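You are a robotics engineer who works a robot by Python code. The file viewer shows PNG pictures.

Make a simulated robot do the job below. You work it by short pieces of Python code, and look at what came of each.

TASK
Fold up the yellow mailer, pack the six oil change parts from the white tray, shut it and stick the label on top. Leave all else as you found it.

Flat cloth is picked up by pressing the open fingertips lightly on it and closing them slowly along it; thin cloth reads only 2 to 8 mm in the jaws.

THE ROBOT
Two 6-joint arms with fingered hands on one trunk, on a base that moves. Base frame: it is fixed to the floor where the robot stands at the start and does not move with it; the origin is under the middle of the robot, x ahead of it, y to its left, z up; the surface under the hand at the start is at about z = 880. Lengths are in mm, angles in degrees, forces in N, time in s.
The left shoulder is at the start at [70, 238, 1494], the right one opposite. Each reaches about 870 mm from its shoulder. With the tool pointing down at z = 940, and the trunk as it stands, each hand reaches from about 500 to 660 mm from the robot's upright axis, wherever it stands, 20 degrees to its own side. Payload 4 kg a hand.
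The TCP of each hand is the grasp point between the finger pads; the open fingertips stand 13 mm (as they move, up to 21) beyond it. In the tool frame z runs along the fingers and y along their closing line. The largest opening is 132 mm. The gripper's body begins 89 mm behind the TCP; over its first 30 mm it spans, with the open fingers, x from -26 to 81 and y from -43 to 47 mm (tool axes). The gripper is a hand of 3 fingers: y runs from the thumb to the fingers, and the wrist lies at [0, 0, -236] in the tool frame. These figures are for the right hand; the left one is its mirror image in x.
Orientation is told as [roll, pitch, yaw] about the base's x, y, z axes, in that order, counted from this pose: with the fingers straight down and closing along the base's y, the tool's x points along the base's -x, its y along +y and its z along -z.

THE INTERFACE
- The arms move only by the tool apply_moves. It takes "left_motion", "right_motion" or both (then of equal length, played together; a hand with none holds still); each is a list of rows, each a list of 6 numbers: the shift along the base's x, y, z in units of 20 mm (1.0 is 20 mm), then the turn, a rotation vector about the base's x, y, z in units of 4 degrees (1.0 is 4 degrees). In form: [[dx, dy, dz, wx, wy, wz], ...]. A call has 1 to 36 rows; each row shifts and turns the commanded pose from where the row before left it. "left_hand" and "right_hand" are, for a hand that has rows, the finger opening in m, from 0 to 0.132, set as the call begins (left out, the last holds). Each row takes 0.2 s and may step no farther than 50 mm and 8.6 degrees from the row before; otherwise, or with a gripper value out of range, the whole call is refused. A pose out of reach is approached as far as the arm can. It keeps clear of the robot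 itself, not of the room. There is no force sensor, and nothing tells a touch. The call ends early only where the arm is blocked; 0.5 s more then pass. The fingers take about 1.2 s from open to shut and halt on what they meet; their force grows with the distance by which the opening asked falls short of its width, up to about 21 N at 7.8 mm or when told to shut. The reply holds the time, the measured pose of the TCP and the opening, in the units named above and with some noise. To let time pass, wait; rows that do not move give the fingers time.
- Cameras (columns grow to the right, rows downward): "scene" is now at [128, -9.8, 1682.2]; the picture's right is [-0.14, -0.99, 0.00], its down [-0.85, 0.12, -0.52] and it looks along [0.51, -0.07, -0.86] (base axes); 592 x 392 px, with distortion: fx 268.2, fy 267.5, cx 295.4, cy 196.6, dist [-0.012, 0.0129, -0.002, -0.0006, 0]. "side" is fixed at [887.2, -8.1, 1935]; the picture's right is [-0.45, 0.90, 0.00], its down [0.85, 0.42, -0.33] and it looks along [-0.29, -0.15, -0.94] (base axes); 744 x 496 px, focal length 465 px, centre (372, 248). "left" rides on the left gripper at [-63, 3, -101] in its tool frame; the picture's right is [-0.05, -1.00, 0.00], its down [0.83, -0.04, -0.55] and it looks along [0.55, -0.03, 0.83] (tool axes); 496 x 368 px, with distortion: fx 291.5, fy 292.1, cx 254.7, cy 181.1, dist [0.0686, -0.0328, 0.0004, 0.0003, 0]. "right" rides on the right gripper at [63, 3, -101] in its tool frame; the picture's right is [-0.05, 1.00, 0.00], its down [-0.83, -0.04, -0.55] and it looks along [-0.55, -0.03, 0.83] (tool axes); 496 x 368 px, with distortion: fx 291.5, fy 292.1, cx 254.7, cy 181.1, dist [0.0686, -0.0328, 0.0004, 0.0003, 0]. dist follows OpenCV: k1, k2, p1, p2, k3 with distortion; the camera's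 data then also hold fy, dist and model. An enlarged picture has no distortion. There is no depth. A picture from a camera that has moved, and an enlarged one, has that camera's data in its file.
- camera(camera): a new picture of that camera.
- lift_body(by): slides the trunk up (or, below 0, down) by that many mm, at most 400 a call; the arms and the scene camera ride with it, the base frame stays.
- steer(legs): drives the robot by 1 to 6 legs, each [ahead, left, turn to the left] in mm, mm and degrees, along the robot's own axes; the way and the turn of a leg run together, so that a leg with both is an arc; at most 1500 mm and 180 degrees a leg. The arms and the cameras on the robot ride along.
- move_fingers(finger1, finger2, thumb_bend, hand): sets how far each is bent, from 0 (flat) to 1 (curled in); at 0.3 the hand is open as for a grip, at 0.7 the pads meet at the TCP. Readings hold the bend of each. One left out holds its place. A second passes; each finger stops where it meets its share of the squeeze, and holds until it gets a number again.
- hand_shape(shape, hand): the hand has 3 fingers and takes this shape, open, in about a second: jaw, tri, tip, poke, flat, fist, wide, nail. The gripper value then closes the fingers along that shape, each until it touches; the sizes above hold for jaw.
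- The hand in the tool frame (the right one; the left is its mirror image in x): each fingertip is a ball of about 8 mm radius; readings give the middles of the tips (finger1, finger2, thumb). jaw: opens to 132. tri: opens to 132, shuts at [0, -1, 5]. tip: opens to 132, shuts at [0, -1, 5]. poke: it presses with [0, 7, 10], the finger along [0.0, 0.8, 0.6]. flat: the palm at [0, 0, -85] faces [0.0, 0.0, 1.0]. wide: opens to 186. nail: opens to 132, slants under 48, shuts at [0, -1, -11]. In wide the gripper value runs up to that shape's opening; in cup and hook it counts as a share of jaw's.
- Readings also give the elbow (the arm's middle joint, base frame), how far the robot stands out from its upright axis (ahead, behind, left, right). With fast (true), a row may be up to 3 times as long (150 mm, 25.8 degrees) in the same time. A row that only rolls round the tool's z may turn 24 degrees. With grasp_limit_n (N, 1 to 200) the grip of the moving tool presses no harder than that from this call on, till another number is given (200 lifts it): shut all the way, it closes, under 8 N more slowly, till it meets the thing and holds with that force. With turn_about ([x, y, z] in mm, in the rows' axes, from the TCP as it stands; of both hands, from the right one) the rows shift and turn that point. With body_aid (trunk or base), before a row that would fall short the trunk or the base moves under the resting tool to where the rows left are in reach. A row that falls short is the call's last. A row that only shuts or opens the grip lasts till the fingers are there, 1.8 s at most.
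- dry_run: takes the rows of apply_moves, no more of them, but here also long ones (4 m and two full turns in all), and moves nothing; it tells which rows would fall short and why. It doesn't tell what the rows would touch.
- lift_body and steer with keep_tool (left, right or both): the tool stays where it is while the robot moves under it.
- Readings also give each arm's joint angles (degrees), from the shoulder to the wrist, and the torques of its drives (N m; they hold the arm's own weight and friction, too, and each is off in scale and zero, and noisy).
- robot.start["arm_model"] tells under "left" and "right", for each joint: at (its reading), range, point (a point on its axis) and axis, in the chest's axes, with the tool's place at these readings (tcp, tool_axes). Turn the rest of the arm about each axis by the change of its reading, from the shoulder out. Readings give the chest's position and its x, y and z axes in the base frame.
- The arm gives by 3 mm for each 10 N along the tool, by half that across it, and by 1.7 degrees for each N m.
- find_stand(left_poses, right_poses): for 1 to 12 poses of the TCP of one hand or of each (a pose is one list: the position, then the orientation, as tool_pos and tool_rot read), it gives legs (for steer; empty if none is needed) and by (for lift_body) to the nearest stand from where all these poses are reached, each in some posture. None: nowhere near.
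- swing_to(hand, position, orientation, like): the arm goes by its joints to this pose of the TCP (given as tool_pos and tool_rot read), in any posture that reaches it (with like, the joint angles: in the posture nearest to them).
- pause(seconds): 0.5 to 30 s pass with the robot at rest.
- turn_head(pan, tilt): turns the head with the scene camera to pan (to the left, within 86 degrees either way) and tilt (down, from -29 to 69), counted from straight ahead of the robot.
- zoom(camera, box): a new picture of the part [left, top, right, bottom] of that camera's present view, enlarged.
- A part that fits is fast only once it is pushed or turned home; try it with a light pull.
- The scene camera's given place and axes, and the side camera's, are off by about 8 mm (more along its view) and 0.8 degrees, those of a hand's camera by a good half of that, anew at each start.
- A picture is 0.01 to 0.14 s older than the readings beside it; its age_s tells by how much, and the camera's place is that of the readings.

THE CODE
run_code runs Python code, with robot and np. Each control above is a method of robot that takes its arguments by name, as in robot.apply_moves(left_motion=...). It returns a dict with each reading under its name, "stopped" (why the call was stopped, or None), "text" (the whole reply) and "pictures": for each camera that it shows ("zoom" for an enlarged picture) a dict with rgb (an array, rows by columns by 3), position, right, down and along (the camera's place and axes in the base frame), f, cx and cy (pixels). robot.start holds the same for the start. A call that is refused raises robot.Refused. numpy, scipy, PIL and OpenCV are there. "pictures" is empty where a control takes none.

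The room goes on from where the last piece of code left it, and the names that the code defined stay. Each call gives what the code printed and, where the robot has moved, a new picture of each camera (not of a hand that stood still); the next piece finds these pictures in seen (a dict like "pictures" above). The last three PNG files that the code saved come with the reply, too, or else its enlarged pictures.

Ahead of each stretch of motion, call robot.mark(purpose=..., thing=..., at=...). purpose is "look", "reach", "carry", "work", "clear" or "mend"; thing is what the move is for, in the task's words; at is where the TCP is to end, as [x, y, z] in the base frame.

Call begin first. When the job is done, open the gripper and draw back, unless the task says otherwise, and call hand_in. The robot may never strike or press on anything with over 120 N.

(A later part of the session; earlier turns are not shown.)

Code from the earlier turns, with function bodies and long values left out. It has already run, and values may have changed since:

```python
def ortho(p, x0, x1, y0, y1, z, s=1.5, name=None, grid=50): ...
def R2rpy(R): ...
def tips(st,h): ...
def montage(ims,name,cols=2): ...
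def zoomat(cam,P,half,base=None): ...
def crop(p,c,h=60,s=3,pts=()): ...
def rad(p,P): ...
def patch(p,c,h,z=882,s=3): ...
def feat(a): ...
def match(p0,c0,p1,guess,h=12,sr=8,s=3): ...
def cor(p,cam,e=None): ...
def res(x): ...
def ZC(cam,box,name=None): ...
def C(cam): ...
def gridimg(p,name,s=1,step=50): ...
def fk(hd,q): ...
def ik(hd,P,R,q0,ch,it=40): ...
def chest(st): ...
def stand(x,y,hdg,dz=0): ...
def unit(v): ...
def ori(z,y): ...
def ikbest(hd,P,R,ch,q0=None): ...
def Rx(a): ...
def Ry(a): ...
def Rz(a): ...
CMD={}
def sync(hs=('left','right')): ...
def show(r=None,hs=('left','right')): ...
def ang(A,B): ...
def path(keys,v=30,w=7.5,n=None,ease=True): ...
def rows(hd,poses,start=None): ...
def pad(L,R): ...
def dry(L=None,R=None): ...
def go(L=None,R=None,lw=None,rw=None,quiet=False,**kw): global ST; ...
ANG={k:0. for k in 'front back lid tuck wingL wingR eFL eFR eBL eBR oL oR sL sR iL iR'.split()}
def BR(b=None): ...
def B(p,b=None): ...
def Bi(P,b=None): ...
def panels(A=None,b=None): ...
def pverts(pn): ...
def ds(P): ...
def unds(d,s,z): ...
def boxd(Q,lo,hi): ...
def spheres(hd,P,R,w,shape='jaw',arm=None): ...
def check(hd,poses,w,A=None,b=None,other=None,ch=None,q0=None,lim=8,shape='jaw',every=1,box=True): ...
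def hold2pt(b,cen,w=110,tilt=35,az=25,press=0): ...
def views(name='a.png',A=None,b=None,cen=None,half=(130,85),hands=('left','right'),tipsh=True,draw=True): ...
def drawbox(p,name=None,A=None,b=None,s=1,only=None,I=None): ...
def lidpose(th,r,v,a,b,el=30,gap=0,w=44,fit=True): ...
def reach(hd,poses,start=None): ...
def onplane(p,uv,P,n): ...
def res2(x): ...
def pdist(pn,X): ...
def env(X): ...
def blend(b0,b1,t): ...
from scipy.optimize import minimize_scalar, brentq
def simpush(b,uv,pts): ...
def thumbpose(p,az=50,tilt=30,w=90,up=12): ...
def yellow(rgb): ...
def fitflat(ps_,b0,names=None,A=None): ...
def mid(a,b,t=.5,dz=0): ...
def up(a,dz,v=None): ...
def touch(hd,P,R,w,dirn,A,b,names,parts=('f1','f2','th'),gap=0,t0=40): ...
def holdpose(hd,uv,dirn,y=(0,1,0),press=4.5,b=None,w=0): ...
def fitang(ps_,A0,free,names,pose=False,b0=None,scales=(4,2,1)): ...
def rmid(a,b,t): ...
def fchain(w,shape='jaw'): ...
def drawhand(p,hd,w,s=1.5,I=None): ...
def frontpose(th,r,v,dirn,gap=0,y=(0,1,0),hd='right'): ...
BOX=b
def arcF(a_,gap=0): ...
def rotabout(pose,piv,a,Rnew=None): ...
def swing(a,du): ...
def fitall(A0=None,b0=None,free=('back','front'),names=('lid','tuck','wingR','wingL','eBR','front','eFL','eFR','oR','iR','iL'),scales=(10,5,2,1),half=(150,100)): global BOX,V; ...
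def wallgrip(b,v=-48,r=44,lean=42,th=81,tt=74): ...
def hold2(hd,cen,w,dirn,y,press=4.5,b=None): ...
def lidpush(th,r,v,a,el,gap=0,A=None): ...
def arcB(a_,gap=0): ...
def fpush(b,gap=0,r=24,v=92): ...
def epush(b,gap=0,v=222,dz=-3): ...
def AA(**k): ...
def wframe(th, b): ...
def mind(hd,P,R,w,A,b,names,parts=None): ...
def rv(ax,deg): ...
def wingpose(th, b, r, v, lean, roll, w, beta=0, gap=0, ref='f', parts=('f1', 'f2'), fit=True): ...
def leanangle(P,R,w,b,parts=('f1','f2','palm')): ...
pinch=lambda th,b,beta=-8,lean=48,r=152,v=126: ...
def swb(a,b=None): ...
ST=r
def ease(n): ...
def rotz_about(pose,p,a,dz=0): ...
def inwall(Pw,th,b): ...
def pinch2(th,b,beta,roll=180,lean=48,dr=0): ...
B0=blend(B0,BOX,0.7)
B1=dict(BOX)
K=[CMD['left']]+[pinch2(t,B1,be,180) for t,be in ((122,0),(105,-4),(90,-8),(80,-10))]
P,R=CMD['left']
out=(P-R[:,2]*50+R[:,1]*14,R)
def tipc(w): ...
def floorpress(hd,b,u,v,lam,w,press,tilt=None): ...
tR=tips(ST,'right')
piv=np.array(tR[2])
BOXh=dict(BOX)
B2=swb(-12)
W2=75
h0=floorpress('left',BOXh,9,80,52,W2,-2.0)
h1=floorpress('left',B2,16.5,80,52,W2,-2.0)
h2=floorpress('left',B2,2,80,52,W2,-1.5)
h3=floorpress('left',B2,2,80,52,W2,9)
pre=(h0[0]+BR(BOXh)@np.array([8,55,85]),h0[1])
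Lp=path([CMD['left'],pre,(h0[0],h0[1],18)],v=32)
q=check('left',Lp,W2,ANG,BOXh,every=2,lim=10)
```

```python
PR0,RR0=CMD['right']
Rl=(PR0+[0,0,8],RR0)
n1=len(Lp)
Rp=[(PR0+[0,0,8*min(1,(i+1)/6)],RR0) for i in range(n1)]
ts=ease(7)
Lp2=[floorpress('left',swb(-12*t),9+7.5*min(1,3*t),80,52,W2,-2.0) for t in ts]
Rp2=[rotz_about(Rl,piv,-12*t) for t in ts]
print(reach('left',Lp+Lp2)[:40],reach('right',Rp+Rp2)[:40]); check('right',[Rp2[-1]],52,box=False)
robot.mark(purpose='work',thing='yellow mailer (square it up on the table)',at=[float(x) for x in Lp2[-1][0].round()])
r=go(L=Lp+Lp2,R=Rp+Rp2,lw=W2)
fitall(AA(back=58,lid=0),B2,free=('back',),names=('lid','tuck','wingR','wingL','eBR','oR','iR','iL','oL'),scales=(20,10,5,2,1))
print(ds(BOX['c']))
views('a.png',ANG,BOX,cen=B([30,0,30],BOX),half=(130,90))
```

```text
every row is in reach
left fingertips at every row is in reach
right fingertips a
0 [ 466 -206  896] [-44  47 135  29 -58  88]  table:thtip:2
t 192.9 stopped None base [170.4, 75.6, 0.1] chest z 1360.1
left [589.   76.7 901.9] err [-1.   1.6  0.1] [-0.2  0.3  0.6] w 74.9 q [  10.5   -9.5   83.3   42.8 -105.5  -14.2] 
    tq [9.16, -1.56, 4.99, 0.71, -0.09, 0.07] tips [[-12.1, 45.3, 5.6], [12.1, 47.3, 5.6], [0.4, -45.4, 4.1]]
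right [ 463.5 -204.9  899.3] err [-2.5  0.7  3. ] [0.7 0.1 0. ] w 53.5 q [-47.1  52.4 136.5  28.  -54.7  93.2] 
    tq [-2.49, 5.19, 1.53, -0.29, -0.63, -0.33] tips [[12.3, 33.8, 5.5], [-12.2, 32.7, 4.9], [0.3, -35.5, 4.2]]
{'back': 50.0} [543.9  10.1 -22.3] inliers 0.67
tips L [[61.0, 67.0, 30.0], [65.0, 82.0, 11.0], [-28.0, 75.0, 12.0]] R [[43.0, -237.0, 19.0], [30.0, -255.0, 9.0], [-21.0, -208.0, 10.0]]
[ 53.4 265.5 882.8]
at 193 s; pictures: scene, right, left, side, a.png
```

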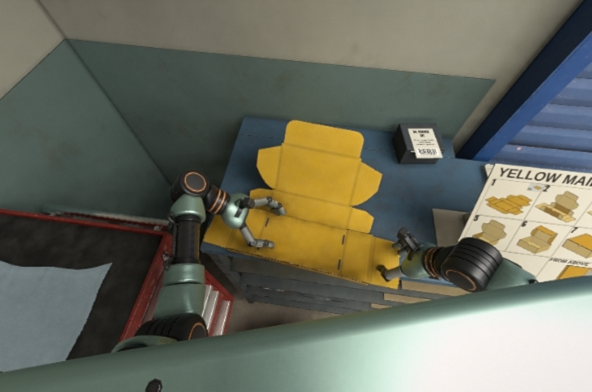

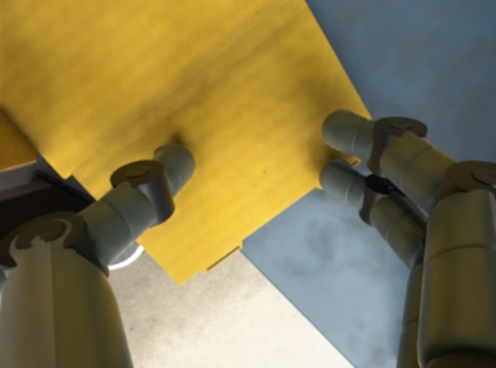

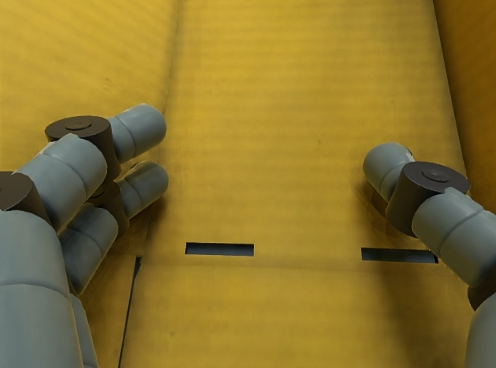

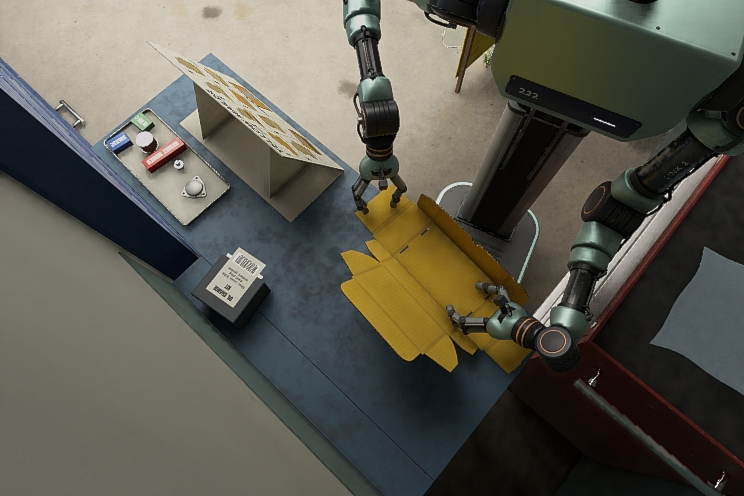

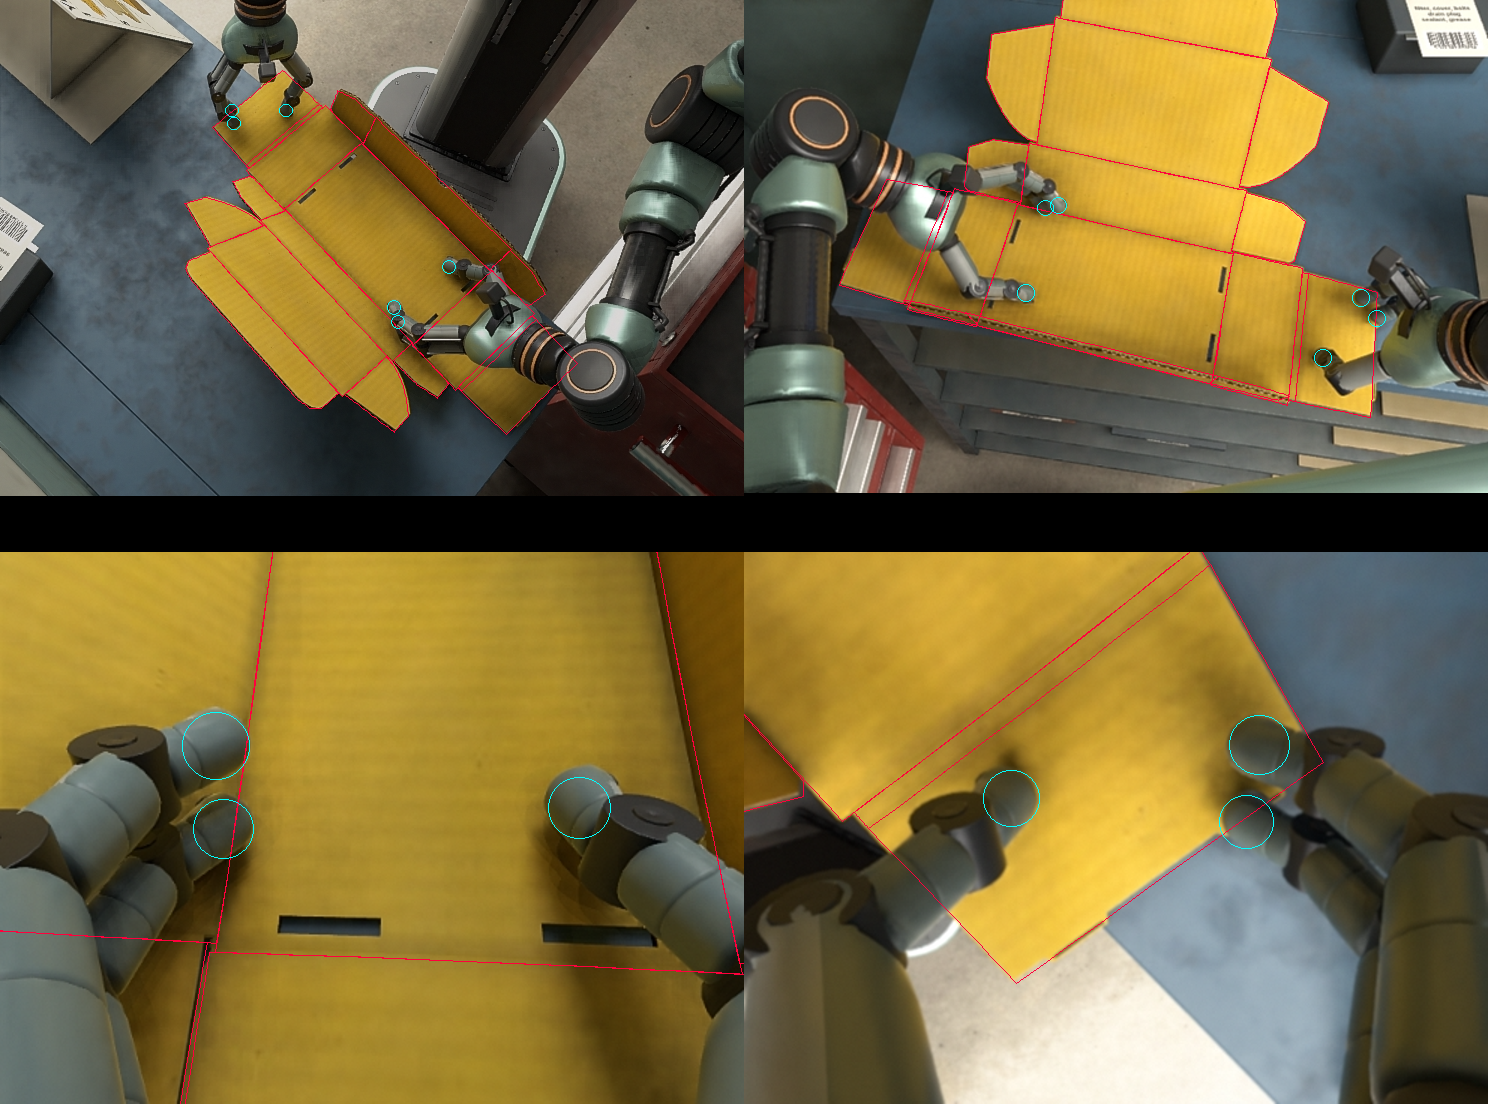

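```python
print(fchain(186,'wide'),fchain(186),fchain(160))
B3=dict(BOX); ANG['back']=59.5
def earpose(hd,b,u,v,w,el=33,roll=0):
    sg=1 if hd=='left' else -1
    z=np.array([0,-sg*np.cos(np.radians(el)),-np.sin(np.radians(el))])
    R0=ori(z,np.array([1.,0,0]))@Rz(roll)
    return B([u,v,w],b),BR(b)@R0
h2=floorpress('left',B3,2,80,52,W2,-1.5)
h3=floorpress('left',B3,2,80,52,W2,10)
e0=earpose('right',B3,12,-205,52,33)
e1=earpose('right',B3,12,-150,17,33)
e2=earpose('right',B3,8,-95,42,33)
P,R=CMD['right']
Rp=path([CMD['right'],(P+[0,0,35],rmid(R,e0[1],0.15)),e0],v=20,w=7)
q=check('right',Rp,132,ANG,B3,lim=25,every=2)
q=check('right',[e1,e2],132,ANG,B3,lim=40,q0=q,other=('left',h3,W2) if False else None)
```

```text
[[ 30.  -88. ]
 [ 58.4 -45.7]
 [ 70.7 -13. ]
 [101.5   4.6]] [[ 30.  -88. ]
 [ 58.4 -45.7]
 [ 70.7 -13. ]
 [101.5   4.6]] [[ 30.  -88. ]
 [ 58.4 -45.7]
 [ 70.7 -13. ]
 [ 88.5   4.6]]
0 [ 466 -206  909] [-48  58 137  29 -52  96]  table:f2tip:17 eFR:thtip:13 oR:thtip:9 sR:thtip:8 iR:thtip:8
1 [ 466 -206  929] [-57  86 139  19 -35 127] IK!12 eFR:thtip:16
2 [ 466 -205  932] [-59  88 137  17 -25 127] IK!29 eFR:thtip:18
3 [ 467 -204  933] [-60  89 133  13 -16 127] IK!26 eFR:thtip:19
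4 [ 468 -201  934] [-62  91 128  -4  -7 141] IK!21 eFR:thtip:21
5 [ 470 -197  934] [-62  90 123  13   5 121] IK!17 eFR:thtip:21
6 [ 473 -193  935] [-61  88 119  -6  13 135] IK!10 eFR:thtip:22
8 [ 477 -184  935] [-50  72 114 -42  32 160]  sign:neck:23 eBR:f1tip:18 eFR:thtip:21
0 [ 498 -133  900] [-34  42 111 -83  50 172] IK!44 table:f2tip:-1 sign:wrist:9 base:thtip:27 front:thtip:26 back:f1tip:19 eBR:f1:-10 eFR:thtip:-3 wingR:f1:39 oR:thtip:6 sR:f2:16 iR:f2:17
1 [515 -81 925] [-29  32 117 -99  57 172] IK!88 table:f2tip:24 base:f2tip:25 front:thtip:-3 back:f2tip:-7 lid:f1:12 eBR:f2:-1 eFR:th:2 wingR:f1:14 oR:f2tip:28
at 193 s; pictures: none, as the robot has not moved
```

```python
ch0=chest(ST); print(ch0, stand(170.4,75.6,0.1,0))
qR=np.array(ST['right_joint angles']); qL=np.array(ST['left_joint angles'])
print(ik('right',*CMD['right'],qR,ch0))
print([ (j['range']) for j in robot.start['arm_model']['right']['joints']] if 'joints' in robot.start['arm_model']['right'] else robot.start['arm_model']['right'])
for P in [(525,309),(450,330),(400,350),(300,380),(200,400),(100,430),(0,450)]:
    print(P, ds(np.array([P[0],P[1],600.])).round(0), {k:np.round(v,0) for k,v in env(np.array([[P[0],P[1],600.]])).items()} if isinstance(env(np.array([[P[0],P[1],600.]])),dict) else env(np.array([[P[0],P[1],600.]])))
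p=C('scene'); q=C('side')
ortho(p,-100,800,100,800,970,s=1.0,name='o1.png')
```

```text
(array([ 173.4,   79.3, 1360.1]), array([[ 1., -0.,  0.],
       [ 0.,  1., -0.],
       [-0.,  0.,  1.]])) (array([ 176.1,   75.6, 1494. ]), array([[ 1., -0.,  0.],
       [ 0.,  1.,  0.],
       [ 0.,  0.,  1.]]))
(array([-44.9,  48. ,   0. , 135.3,  28.3, -57.3,  88.8]), np.float64(0.013494223679566817), array([[ 239.4,  -88.6, 1360.6],
       [ 239.7, -158.4, 1360.6],
       [ 194.6, -229.9, 1314.9],
       [ 110.5, -396.8, 1187.1],
       [ 199.8, -358.8, 1146.2],
       [ 378.5, -245. , 1112.3],
       [ 398.9, -235.8, 1062.1]]))
{'at': [30.21, -2.8, 0.0, 85.51, -2.69, -115.49, -89.75], 'range': [[-66.0, 170.0], [-10.0, 147.0], [0.0, 0.0], [2.0, 144.0], [-164.0, 164.0], [-115.0, 115.0], [-172.0, 172.0]], 'point': [[65.5, -168.1, 0.6], [65.5, -237.9, 0.6], [114.1, -233.2, -82.2], [253.2, -222.2, -260.4], [357.1, -220.3, -243.2], [550.1, -219.5, -149.5], [550.5, -219.5, -204.5]], 'axis': [[0.0, -1.0, -0.0001], [-0.8627, 0.0001, -0.5058], [0.0, 0.0, 0.0], [0.0247, -0.9988, -0.0423], [0.8995, 0.0038, 0.4368], [0.0042, -1.0, -0.0001], [0.0071, 0.0001, -1.0]], 'slides': [False, False, False, False, False, False, False], 'tcp': [551.8, -219.5, -385.9], 'tool_axes': [[-1.0, 0.0, -0.0071], [0.0, 1.0, 0.0001], [0.0071, 0.0001, -1.0]]}
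(525, 309) [-47. -17. 600.] {'table': array([245.]), 'chest': array([-2.]), 'handle': array([293.]), 'wall': array([550.]), 'sign': array([703.]), 'disp': array([743.])}
(450, 330) [-125.  -16.  600.] {'table': array([271.]), 'chest': array([-1.]), 'handle': array([324.]), 'wall': array([628.]), 'sign': array([714.]), 'disp': array([789.])}
(400, 350) [-178.  -22.  600.] {'table': array([300.]), 'chest': array([-7.]), 'handle': array([353.]), 'wall': array([681.]), 'sign': array([731.]), 'disp': array([827.])}
(300, 380) [-283.  -23.  600.] {'table': array([371.]), 'chest': array([-8.]), 'handle': array([424.]), 'wall': array([786.]), 'sign': array([767.]), 'disp': array([900.])}
(200, 400) [-384.  -15.  600.] {'table': array([453.]), 'chest': array([-0.]), 'handle': array([507.]), 'wall': array([887.]), 'sign': array([805.]), 'disp': array([971.])}
(100, 430) [-489.  -17.  600.] {'table': array([545.]), 'chest': array([-2.]), 'handle': array([596.]), 'wall': array([992.]), 'sign': array([862.]), 'disp': array([1054.])}
(0, 450) [-590.   -9.  600.] {'table': array([637.]), 'chest': array([6.]), 'handle': array([689.]), 'wall': array([1093.]), 'sign': array([919.]), 'disp': array([1134.])}
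at 193 s; pictures: o1.png
```

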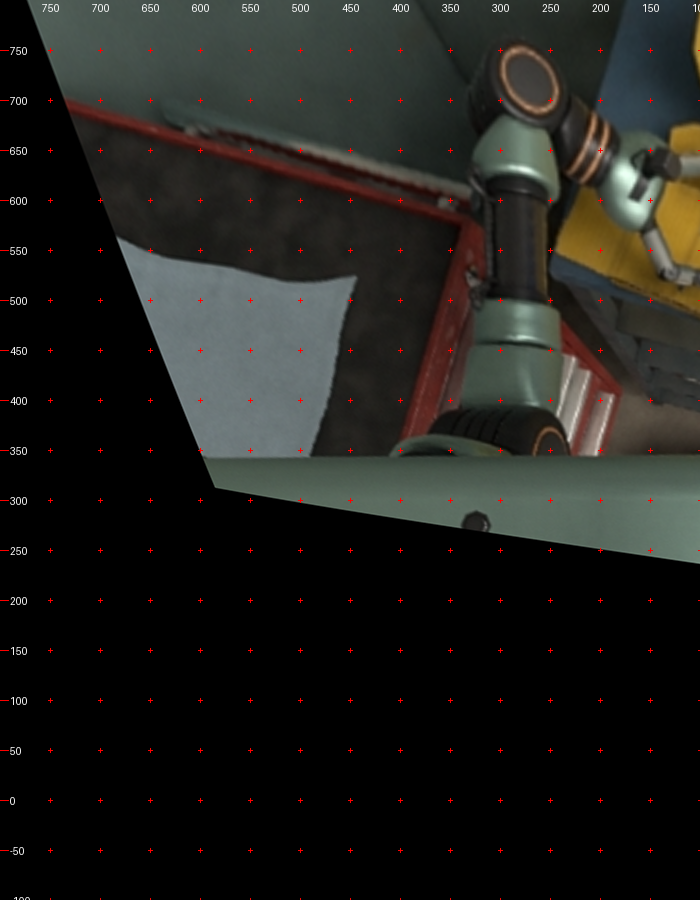

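```python
LO=np.array([-66,-10,0,2,-164,-115,-172.]); HI=np.array([170,147,0,144,164,115,172.])
def flapchain(al,p1,p2):
    # side-plane points (out = distance outward from the box middle, w) for outer, strip, inner
    H0=np.array([113.5,-1.]); d=lambda a:np.array([np.cos(np.radians(a)),np.sin(np.radians(a))])
    H1=H0+70*d(al); H2=H1+6.3*d(al+p1); a=al+p1+p2
    n=np.array([np.sin(np.radians(a)),-np.cos(np.radians(a))])  # outer normal of the inner wall
    return H0,H1,H2,d(a),n
def sidepose(hd,b,u,o,w,el,tp,yaw=0,pitch=0):
    # tool point tp at (u, out=o, w); hand comes from outside with elevation el; thumb below/outside
    sg=1 if hd=='left' else -1
    z=np.array([0,-sg*np.cos(np.radians(el)),-np.sin(np.radians(el))]); y=np.array([0,-sg*np.sin(np.radians(el)),np.cos(np.radians(el))])
    R0=Rz(yaw)@Ry(pitch)@ori(z,y); R=BR(b)@R0
    return B([u,sg*o,w],b)-R@np.array(tp,float),R
def thumbon(hd,b,u,al,phi,a,el,wd,gap=0,**k):
    H0,H1,H2,d,n=flapchain(al,min(phi,90),max(phi-90,0)); p=H2+d*a+n*(9.5+gap)
    y,zz=tipc(wd); return sidepose(hd,b,u,p[0],p[1],el,(0,-y,zz),**k)
Rkeys=[CMD['right'],e0,e1,e2,e0,thumbon('right',B3,-42,0,0,50,25,50),thumbon('right',B3,-42,45,0,45,30,50),thumbon('right',B3,-42,90,0,45,35,50),
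       thumbon('right',B3,-42,90,45,45,45,50),thumbon('right',B3,-42,90,90,20,75,50),sidepose('right',B3,-25,110,40,80,(0,0,0))]
def fs(b,lam=43,v=78):
    return floorpress('left',b,-40,v-5,lam,60,5,tilt=0)
Lkeys=[CMD['left'],h3,fs(B3),up(fs(B3),90),wingpose(65,B3,120,150,65,180,44,beta=-15,fit=False),wingpose(88,B3,120,150,65,180,44,beta=-5,fit=False)]
def chain(hd,keys,ch,q0,n=3):
    q=q0.copy(); worst=(1e9,None); Q=[]
    seq=[keys[0]]+[ (a[0]+(b[0]-a[0])*t,rmid(a[1],b[1],t)) for a,b in zip(keys[:-1],keys[1:]) for t in np.linspace(0,1,n+1)[1:]]
    for i,(P,R) in enumerate(seq):
        q,e,pts=ik(hd,P,R,q,ch)
        m=np.delete(np.minimum(q-LO,HI-q),2); m[2]=min(HI[3]-q[3],q[3]-25); m=np.append(m,abs(q[5])-5); mm=m.min()-e
        if mm<worst[0]: worst=(mm,i,int(m.argmin()))
        Q.append(q)
    return worst,np.array(Q)
res_=[]
for d_ in (-330,-400,-470):
  for s_ in (250,290,330):
    for hd_ in (0,-10,-20):
      for dz in (-130,-60,0):
        Pb=unds(d_,s_,0); ch=stand(Pb[0],Pb[1],hd_,dz)
        a,_=chain('right',Rkeys,ch,qR,2); 
        if a[0]<-15: continue
        b_,_=chain('left',Lkeys,ch,qL,2)
        res_.append((round(min(a[0],b_[0]),1),d_,s_,hd_,dz,np.round(a,0).tolist(),np.round(b_,0).tolist()))
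res_.sort(reverse=True)
for x in res_[:20]: print(x)
print(ds(np.array([170.4,75.6,0])))
```

```text
(np.float64(-54.9), -470, 250, -10, 0, [-7.0, 18.0, 1.0], [-55.0, 8.0, 2.0])
(np.float64(-70.3), -400, 290, 0, 0, [-7.0, 18.0, 1.0], [-70.0, 8.0, 2.0])
(np.float64(-74.8), -470, 290, 0, -130, [-14.0, 18.0, 4.0], [-75.0, 6.0, 1.0])
(np.float64(-99.8), -470, 290, 0, -60, [4.0, 18.0, 1.0], [-100.0, 8.0, 2.0])
(np.float64(-101.5), -470, 250, 0, 0, [11.0, 10.0, 2.0], [-101.0, 8.0, 2.0])
(np.float64(-107.1), -400, 250, 0, 0, [8.0, 18.0, 1.0], [-107.0, 6.0, 1.0])
(np.float64(-108.9), -470, 290, 0, 0, [5.0, 18.0, 1.0], [-109.0, 8.0, 2.0])
(np.float64(-113.8), -330, 250, 0, 0, [2.0, 18.0, 1.0], [-114.0, 6.0, 1.0])
(np.float64(-131.0), -400, 250, 0, -60, [8.0, 18.0, 1.0], [-131.0, 6.0, 1.0])
(np.float64(-135.7), -470, 250, 0, -130, [-11.0, 18.0, 4.0], [-136.0, 6.0, 1.0])
(np.float64(-1256.6), -470, 250, 0, -60, [10.0, 18.0, 4.0], [-1257.0, 4.0, 2.0])
[-323.8  304.8    0. ]
at 193 s; pictures: none, as the robot has not moved
```

```python
res_=[]
for d_ in (-324,-380,-440,-500):
  for s_ in (250,280,305):
    for hd_ in (5,0,-5,-10,-16,-22):
      for dz in (-134,-60,0):
        Pb=unds(d_,s_,0); ch=stand(Pb[0],Pb[1],hd_,dz)
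        a,_=chain('right',Rkeys,ch,qR,2); 
        if a[0]<-12: continue
        b_,_=chain('left',Lkeys[:4],ch,qL,1)
        res_.append((round(min(a[0],b_[0]),1),d_,s_,hd_,dz,np.round(a,0).tolist(),np.round(b_,0).tolist()))
res_.sort(reverse=True)
for x in res_[:12]: print(x)
for st_ in [(-324,305,0,-134),(-324,305,0,0),(-440,270,-10,0),(-440,270,-16,-60)]:
    Pb=unds(st_[0],st_[1],0); ch=stand(Pb[0],Pb[1],st_[2],st_[3]); print(st_)
    a,Q=chain('right',Rkeys,ch,qR,4); print(np.delete(Q[::4],2,1).round(0).astype(int).tolist(),a)
    a,Q=chain('left',Lkeys[:4],ch,qL,2); print(np.delete(Q[::2],2,1).round(0).astype(int).tolist(),a)
```

```text
(np.float64(-30.8), -500, 250, -10, -60, [-6.0, 18.0, 1.0], [-31.0, 0.0, 2.0])
(np.float64(-40.1), -500, 280, -5, -134, [-8.0, 18.0, 1.0], [-40.0, 0.0, 2.0])
(np.float64(-44.1), -440, 250, -5, 0, [4.0, 18.0, 1.0], [-44.0, 3.0, 1.0])
(np.float64(-47.6), -500, 280, -5, -60, [1.0, 18.0, 1.0], [-48.0, 0.0, 2.0])
(np.float64(-49.0), -500, 250, -5, -60, [6.0, 18.0, 1.0], [-49.0, 3.0, 1.0])
(np.float64(-49.4), -500, 305, 0, -134, [-7.0, 18.0, 4.0], [-49.0, 3.0, 1.0])
(np.float64(-53.5), -380, 250, -5, 0, [-3.0, 18.0, 1.0], [-54.0, 3.0, 1.0])
(np.float64(-54.9), -440, 305, 0, 0, [0.0, 18.0, 1.0], [-55.0, 0.0, 2.0])
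(np.float64(-58.0), -440, 280, 0, 0, [5.0, 18.0, 1.0], [-58.0, 3.0, 1.0])
(np.float64(-62.0), -380, 280, 0, 0, [-5.0, 18.0, 1.0], [-62.0, 3.0, 1.0])
(np.float64(-62.8), -440, 250, -5, -60, [3.0, 18.0, 1.0], [-63.0, 3.0, 1.0])
(np.float64(-65.4), -500, 305, 0, -60, [4.0, 18.0, 1.0], [-65.0, 0.0, 2.0])
(-324, 305, 0, -134)
[[-45, 46, 136, 28, -59, 87], [-49, 70, 114, -45, 32, 162], [-34, 41, 111, -84, 50, 172], [-29, 31, 118, -100, 58, 172], [-49, 70, 114, -45, 32, 162], [-53, 58, 106, -38, 44, 53], [-63, 86, 123, 8, 19, 23], [-52, 90, 143, 66, -7, -23], [-27, 19, 144, 52, -85, -44], [-45, -10, 144, -164, 69, 109], [-21, -10, 136, -164, 113, 101]] (np.float64(-170.9862678050208), 35, 1)
[[11, -9, 83, 43, -105, -15], [8, -8, 84, 44, -105, -16], [1, -10, 98, 29, -113, -12], [5, -10, 111, 30, -115, -3]] (np.float64(-81.46651892752085), 6, 1)
(-324, 305, 0, 0)
[[-36, 20, 110, 26, -50, 57], [-28, 34, 87, 103, -58, -18], [-21, 23, 81, 91, -60, -18], [-21, 17, 89, 80, -60, -8], [-28, 34, 87, 103, -58, -18], [-29, 30, 73, 115, -66, -128], [-43, 41, 104, 111, -48, -107], [-38, 29, 120, 77, -54, -77], [-31, 8, 124, 49, -73, -69], [-23, -10, 121, -8, -92, -79], [-23, -10, 111, 0, -86, -72]] (np.float64(-113.07776124516256), 36, 1)
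[[19, -6, 47, 44, -85, -34], [16, -5, 48, 45, -85, -36], [5, -9, 70, 31, -91, -24], [1, -10, 90, 29, -106, -16]] (np.float64(-19.695528670283952), 6, 1)
(-440, 270, -10, 0)
[[-7, 14, 89, 29, -63, 40], [9, 23, 56, 83, -79, -20], [13, 16, 47, 78, -75, -24], [9, 11, 60, 72, -74, -14], [9, 23, 56, 83, -79, -20], [7, 24, 43, 94, -83, -126], [-7, 29, 82, 91, -76, -98], [-6, 18, 98, 72, -79, -80], [-3, 5, 101, 49, -87, -75], [1, -10, 97, -1, -96, -78], [3, -8, 88, 2, -89, -77]] (np.float64(-60.93938304656955), 36, 1)
[[37, -2, 19, 52, -73, -37], [35, -2, 19, 53, -73, -39], [21, -5, 48, 38, -81, -20], [16, -6, 73, 36, -96, -8]] (np.float64(-23.65413575953467), 0, 2)
(-440, 270, -16, -60)
[[-3, 9, 97, 24, -76, 39], [11, 20, 68, 77, -86, -9], [13, 12, 62, 70, -82, -12], [11, 6, 71, 64, -82, -5], [11, 20, 68, 77, -86, -9], [5, 23, 62, 89, -86, -111], [-2, 25, 90, 85, -84, -88], [1, 11, 104, 65, -91, -73], [3, -4, 106, 41, -99, -73], [5, -10, 104, -13, -107, -86], [6, -10, 94, -7, -99, -83]] (np.float64(-167.6706965358509), 36, 1)
[[24, 3, 52, 55, -84, -21], [21, 4, 54, 56, -84, -22], [12, 1, 73, 43, -91, -8], [11, 1, 90, 45, -103, 4]] (np.float64(10.460252677632958), 4, 1)
at 193 s; pictures: none, as the robot has not moved
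```

```python
def fingeron(hd,b,u,al,phi,a,el,wd,gap=0,**k):
    H0,H1,H2,d,n=flapchain(al,min(phi,90),max(phi-90,0)); p=H2+d*a+n*(9.5+gap)
    y,zz=tipc(wd); return sidepose(hd,b,u,p[0],p[1],el,(0,y,zz),**k)
WF=32
Rkeys=[CMD['right'],e0,e1,e2,e0,thumbon('right',B3,-42,0,0,50,25,WF),thumbon('right',B3,-42,45,0,50,27,WF),thumbon('right',B3,-42,90,0,50,30,WF),
       thumbon('right',B3,-42,90,60,50,52,WF),fingeron('right',B3,-35,90,60,55,60,WF),fingeron('right',B3,-25,90,90,45,62,55),sidepose('right',B3,-25,110,35,68,(0,0,0))]
Lkeys=[CMD['left'],h3,fs(B3,46,84),(fs(B3,46,84)[0]-fs(B3,46,84)[1][:,2]*110,fs(B3,46,84)[1]),wingpose(60,B3,115,150,72,180,44,beta=-28,fit=False),wingpose(88,B3,115,150,72,180,44,beta=-10,fit=False)]
out=[]
for (x,y,hd_) in [(170.4,75.6,0.1),(170.4,75.6,-4),(170.4,75.6,-8),(170,110,-8),(170,110,-13),(130,125,-8),(130,125,-13),(130,125,-18),(90,140,-10),(90,140,-15)]:
    for dz in (0,-40,-80):
        ch=stand(x,y,hd_,dz)
        a,Q=chain('right',Rkeys,ch,qR,3); b_,Q2=chain('left',Lkeys,ch,qL,2); c_,_=chain('left',Lkeys[:4],ch,qL,2)
        print((x,y,hd_,dz),ds(np.array([x,y,0.])).round(0)[:2],np.round(a,0),np.round(c_,0),np.round(b_,0))
```

```text
(170.4, 75.6, 0.1, 0) [-324.  305.] [ 9. 24.  1.] [3. 4. 1.] [3. 4. 1.]
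(170.4, 75.6, 0.1, -40) [-324.  305.] [ 8. 24.  1.] [2. 4. 1.] [2. 4. 1.]
(170.4, 75.6, 0.1, -80) [-324.  305.] [ 7. 24.  2.] [1. 6. 4.] [1. 6. 4.]
(170.4, 75.6, -4, 0) [-324.  305.] [ 3. 24.  1.] [6. 4. 1.] [6. 4. 1.]
(170.4, 75.6, -4, -40) [-324.  305.] [ 1. 24.  1.] [6. 4. 1.] [6. 4. 1.]
(170.4, 75.6, -4, -80) [-324.  305.] [-7. 24.  1.] [4. 6. 4.] [4. 6. 4.]
(170.4, 75.6, -8, 0) [-324.  305.] [-21.  24.   1.] [10.  4.  1.] [10.  4.  1.]
(170.4, 75.6, -8, -40) [-324.  305.] [-38.  24.   1.] [10.  4.  1.] [10.  4.  1.]
(170.4, 75.6, -8, -80) [-324.  305.] [-58.  24.   1.] [9. 6. 4.] [9. 6. 4.]
(170, 110, -8, 0) [-334.  272.] [ 7. 24.  1.] [6. 4. 1.] [6. 4. 1.]
(170, 110, -8, -40) [-334.  272.] [ 7. 24.  1.] [5. 4. 1.] [5. 4. 1.]
(170, 110, -8, -80) [-334.  272.] [ 6. 24.  1.] [4. 4. 1.] [4. 4. 1.]
(170, 110, -13, 0) [-334.  272.] [ 0. 24.  1.] [10.  4.  1.] [10.  4.  1.]
(170, 110, -13, -40) [-334.  272.] [-12.  24.   1.] [10.  4.  1.] [10.  4.  1.]
(170, 110, -13, -80) [-334.  272.] [-28.  24.   1.] [10.  4.  1.] [10.  4.  1.]
(130, 125, -8, 0) [-376.  268.] [10. 24.  1.] [5. 4. 1.] [5. 4. 1.]
(130, 125, -8, -40) [-376.  268.] [10. 24.  1.] [4. 4. 1.] [4. 4. 1.]
(130, 125, -8, -80) [-376.  268.] [10. 24.  1.] [4. 4. 1.] [4. 4. 1.]
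(130, 125, -13, 0) [-376.  268.] [ 3. 24.  1.] [9. 4. 1.] [9. 4. 1.]
(130, 125, -13, -40) [-376.  268.] [ 2. 24.  1.] [9. 4. 1.] [9. 4. 1.]
(130, 125, -13, -80) [-376.  268.] [ 0. 24.  1.] [9. 4. 1.] [9. 4. 1.]
(130, 125, -18, 0) [-376.  268.] [-32.  24.   1.] [14.  4.  1.] [14.  4.  1.]
(130, 125, -18, -40) [-376.  268.] [-48.  24.   1.] [15.  4.  1.] [15.  4.  1.]
(130, 125, -18, -80) [-376.  268.] [-64.  24.   1.] [15.  4.  1.] [15.  4.  1.]
(90, 140, -10, 0) [-419.  265.] [ 9. 24.  1.] [-1247.     3.     2.] [-1368.    10.     2.]
(90, 140, -10, -40) [-419.  265.] [ 9. 24.  1.] [6. 4. 1.] [6. 4. 1.]
(90, 140, -10, -80) [-419.  265.] [ 9. 24.  1.] [5. 4. 1.] [5. 4. 1.]
(90, 140, -15, 0) [-419.  265.] [ 2. 24.  1.] [8. 0. 2.] [ 5. 10.  2.]
(90, 140, -15, -40) [-419.  265.] [ 1. 24.  1.] [11.  4.  1.] [11.  4.  1.]
(90, 140, -15, -80) [-419.  265.] [ 0. 24.  1.] [11.  4.  1.] [11.  4.  1.]
at 193 s; pictures: none, as the robot has not moved
```

```python
robot.mark(purpose='reach',thing='yellow mailer (right ears)',at=[float(x) for x in e0[0].round()])
r=robot.lift_body(by=115,keep_tool='both'); ST=r; show(r)
qR=np.array(ST['right_joint angles']); qL=np.array(ST['left_joint angles'])
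sync()
P,R=CMD['right']
e0=earpose('right',B3,12,-212,55,33)
Rp=[CMD['right']]*3+path([CMD['right'],(P+[0,0,28],rmid(R,e0[1],0.15)),e0],v=20,w=7)
Lp=path([CMD['left'],h2],n=2,ease=False)+path([h2,h3],n=2,ease=False)
Lp=Lp+[Lp[-1]]*(len(Rp)-len(Lp))
q=check('right',Rp,132,ANG,B3,lim=15,every=2)
print(reach('right',Rp)[:60],reach('left',Lp)[:60])
```

```text
t 195.2 stopped None base [170.4, 75.6, 0.1] chest z 1472.5
left [588.8  77.1 902.2] err [-1.2  2.   0.4] [-0.2  0.2  0.6] w 74.4 q [ 15.6  -7.   55.8  43.4 -89.1 -29.8] 
    tq [9.36, -2.7, 5.74, 0.58, -0.33, 0.07] tips [[-12.1, 45.3, 5.6], [11.8, 46.2, 4.9], [0.4, -45.4, 4.1]]
right [ 463.2 -205.1  899.5] err [-2.8  0.5  3.2] [ 0.7  0.2 -0.1] w 51.6 q [-39.   25.1 115.4  27.7 -51.5  62.6] 
    tq [-3.19, 5.37, 2.05, -0.71, 0.12, -0.22] tips [[12.3, 33.8, 5.5], [-12.2, 32.7, 4.9], [0.2, -35.8, 5.3]]
0 [ 463 -205  900] [-38  25 115  28 -52  62]  table:f2tip:8 eFR:thtip:10 oR:thtip:-0 sR:thtip:-1 iR:thtip:-0
2 [ 463 -205  900] [-38  25 115  28 -52  62]  table:f2tip:8 eFR:thtip:10 oR:thtip:-0 sR:thtip:-1 iR:thtip:-0
4 [ 463 -205  927] [-42  35 118  39 -46  60]  eFR:thtip:15
6 [ 464 -204  933] [-43  42 112  64 -37  38]  
8 [ 468 -199  936] [-40  43 104  91 -39   8]  
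10 [ 473 -193  938] [-33  40  94 106 -52 -13]  
11 [ 475 -191  938] [-31  39  91 107 -56 -16]  
every row is in reach
right fingertips at the last pose, as  every row is in reach
left fingertips at the last pose, as n
at 195 s; pictures: scene, side
```

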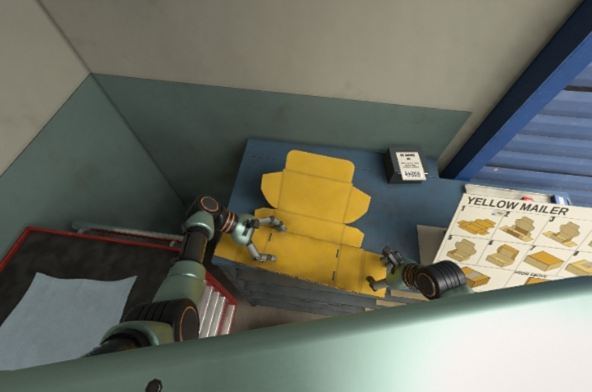

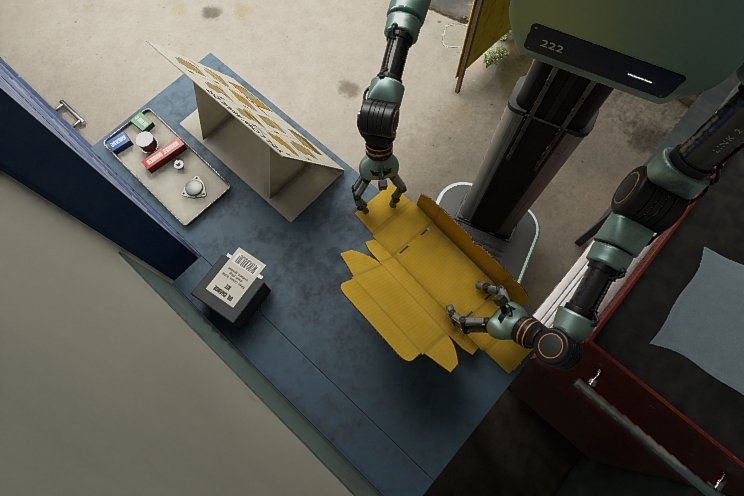

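```python
r=go(L=Lp,R=Rp)
r=robot.hand_shape(shape='wide',hand='right'); ST=r; show(r)
fitall(AA(back=58,lid=0),B3,free=('back',),names=('lid','tuck','wingR','wingL','eBR','oR','iR','iL','oL'),scales=(10,5,2,1))
views('a.png',ANG,BOX,cen=B([20,-80,30],BOX),half=(100,70))
print(ST['right_bend'])
```

```text
t 198.1 stopped None base [170.4, 75.6, 0.1] chest z 1472.3
left [576.5  80.8 900.7] err [ 1.2 -2.8 10.9] [-0.3  0.7 -0.6] w 75.3 q [ 14.4  -6.5  56.8  43.5 -90.4 -30.5] 
    tq [2.28, 2.53, -0.41, -3.29, 2.09, -0.2] tips [[-12.1, 45.3, 5.6], [11.8, 45.1, 5.1], [-0.1, -47.2, 3.5]]
right [ 474.8 -193.5  937. ] err [ 0.1 -2.8 -0.8] [-0.4 -0.7 -0.4] w 52.2 q [-32.1  39.6  91.7 107.8 -54.6 -17.3] 
    tq [0.88, 7.14, 4.24, 0.48, -0.3, 0.0] tips [[12.3, 33.8, 5.5], [-12.2, 32.7, 4.9], [-0.3, -34.9, 4.7]]
t 199.0 stopped None base [170.4, 75.6, 0.1] chest z 1472.3
left [576.6  80.7 900.6] err [ 1.3 -2.9 10.8] [-0.2  0.6 -0.5] w 74.8 q [ 14.3  -6.5  56.9  43.6 -90.3 -30.5] 
    tq [2.0, 2.23, 0.74, -3.06, 2.07, -0.17] tips [[-12.1, 45.3, 5.6], [11.8, 45.1, 5.1], [-0.1, -47.2, 3.5]]
right [ 474.8 -192.6  935.9] err [ 0.1 -1.9 -1.9] [-0.5 -0.6 -0.4] w 156.9 q [-31.9  39.5  91.7 107.5 -54.6 -17.1] 
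    tq [-0.26, 8.31, 4.79, 0.53, -0.2, -0.02] tips [[12.5, 99.2, -10.3], [-11.5, 97.9, -8.9], [-0.1, -100.4, -12.7]]
{'back': 49.9} [543.7   9.5 -22.1] inliers 0.7
tips L [[48.0, 66.0, 28.0], [50.0, 81.0, 10.0], [-43.0, 76.0, 11.0]] R [[111.0, -216.0, 70.0], [110.0, -228.0, 50.0], [-88.0, -223.0, 59.0]]
[0.05, 0.06, 0.3]
at 199 s; pictures: scene, right, left, side, a.png
```

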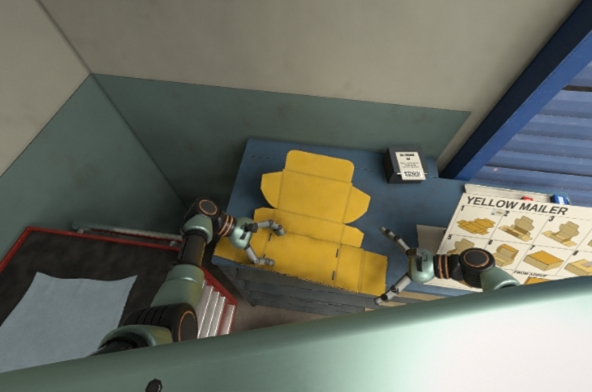

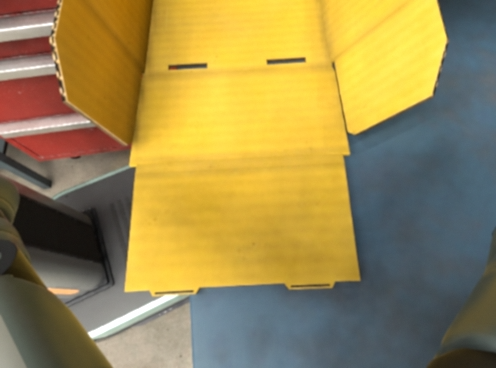

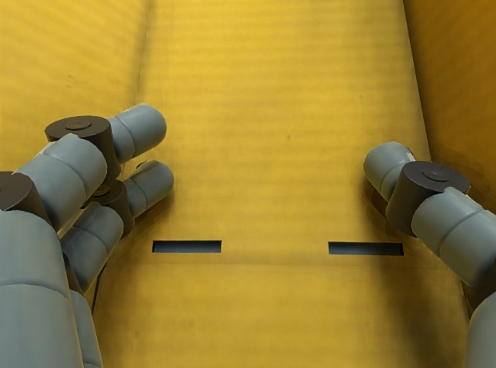

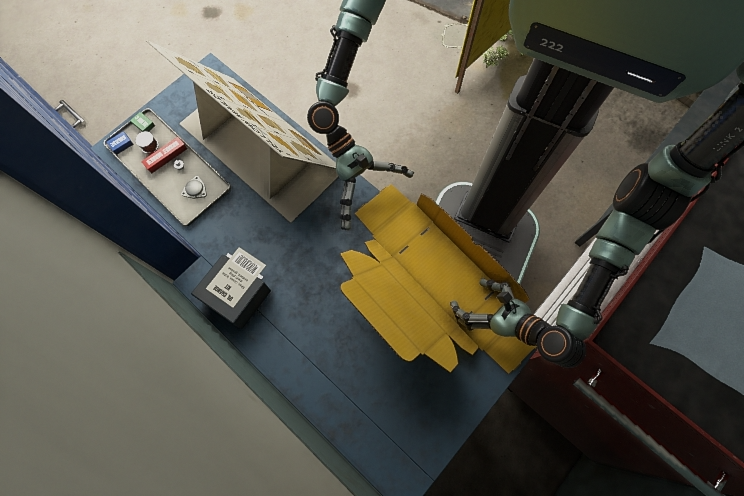

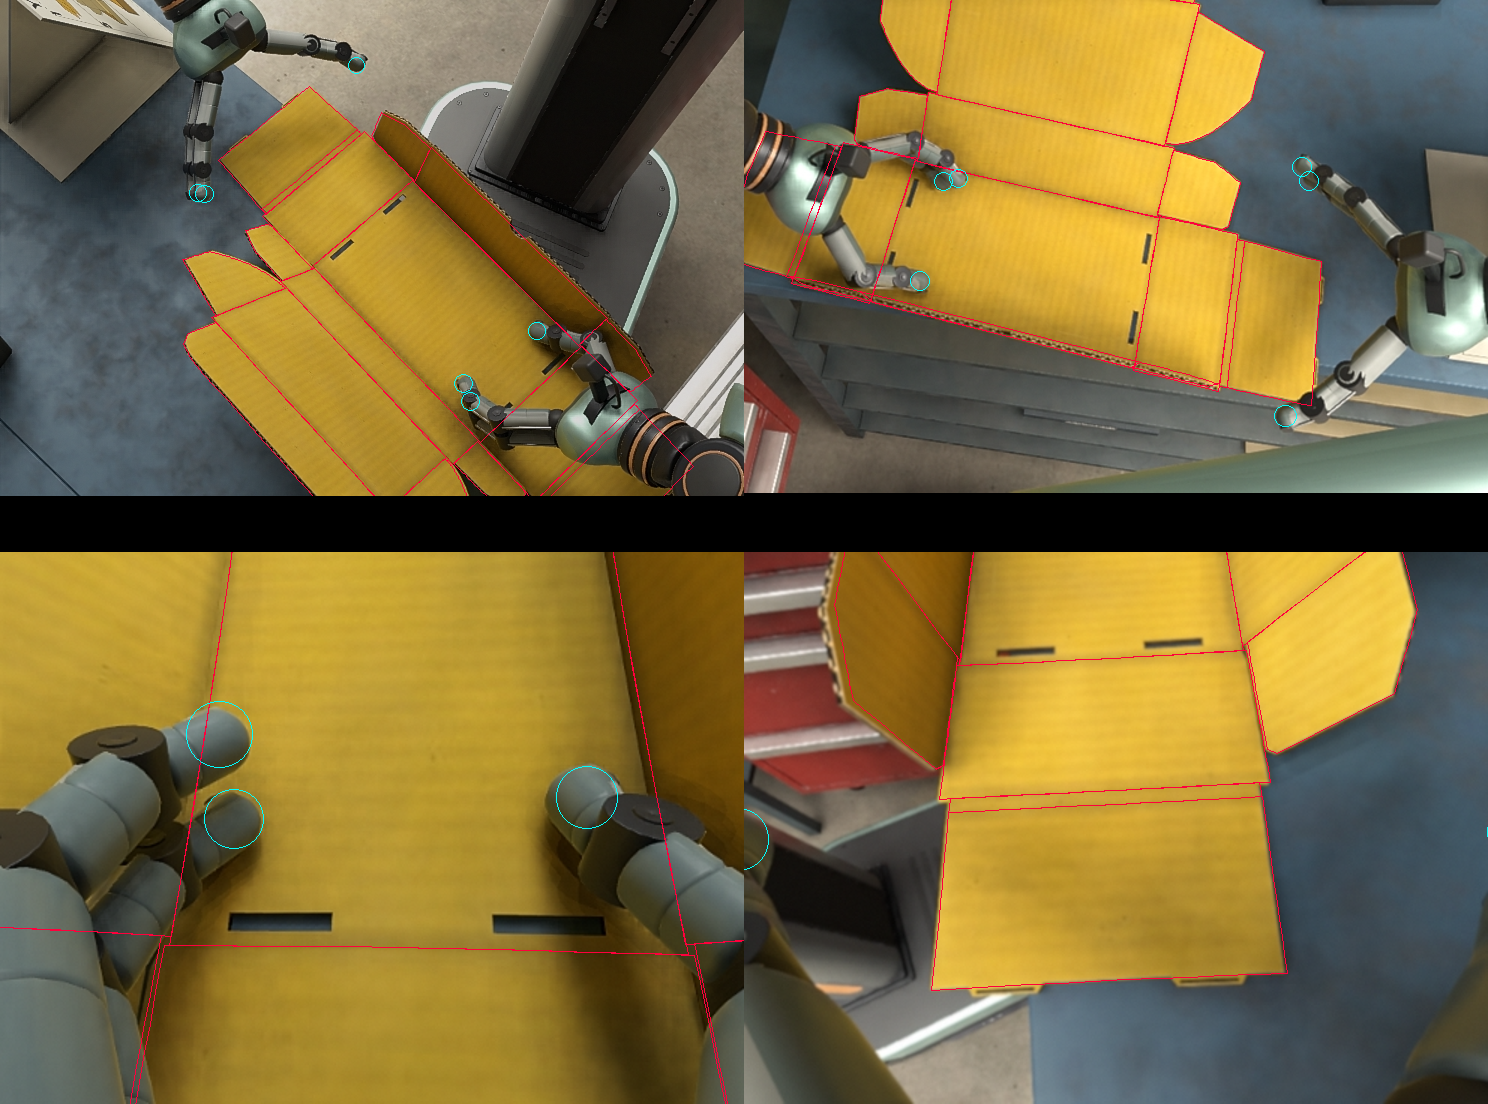

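```python
CMD['right']=(CMD['right'][0]+np.array([0,-2.2,-1.3]),CMD['right'][1])
B3=dict(BOX)
ea=earpose('right',B3,11,-182,24,33,2)
e1=earpose('right',B3,11,-156,16.5,33,2)
Rp=path([CMD['right'],ea,(e1[0],e1[1],12)],v=22,w=7)
T=np.array(ST['right_fingertips'])
print([Bi(e1[0]+e1[1]@t,B3).round(0) for t in T])
print(reach('right',Rp)[:40]); q=check('right',Rp[-1:],132,box=False,lim=30)
robot.mark(purpose='reach',thing='yellow mailer (right ears)',at=[float(x) for x in e1[0].round()])
r=go(R=Rp)
fitall(AA(back=55,lid=0),B3,free=('back',),names=('lid','tuck','wingR','wingL','oR','iR','iL','oL'),scales=(10,5,2,1))
views('a.png',ANG,BOX,cen=B([10,-140,30],BOX),half=(70,50))
```

```text
[array([ 111., -160.,   30.]), array([ 108., -172.,    9.]), array([ -89., -165.,   26.])]
every row is in reach
right fingertips a
0 [ 495 -139  899] [-23  26  85  93 -60 -13]  table:f2tip:-3 sign:wrist:9
t 200.8 stopped None base [170.4, 75.5, 0.1] chest z 1472.3
right [ 495.6 -140.4  898.2] err [ 0.5 -1.3 -1.1] [-0.3 -0.7 -0.4] w 185.5 q [-24.3  26.3  86.   93.6 -58.5 -13.7] 
    tq [0.98, 5.23, 6.06, 0.69, -0.41, -0.09] tips [[12.0, 101.4, -12.2], [-12.3, 101.4, -11.8], [0.0, -101.8, -16.3]]
{'back': 49.9} [543.9   9.9 -22.2] inliers 0.65
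tips L [[48.0, 65.0, 28.0], [50.0, 80.0, 9.0], [-43.0, 76.0, 11.0]] R [[114.0, -164.0, 30.0], [113.0, -177.0, 10.0], [-90.0, -168.0, 26.0]]
at 201 s; pictures: scene, right, side, a.png
```

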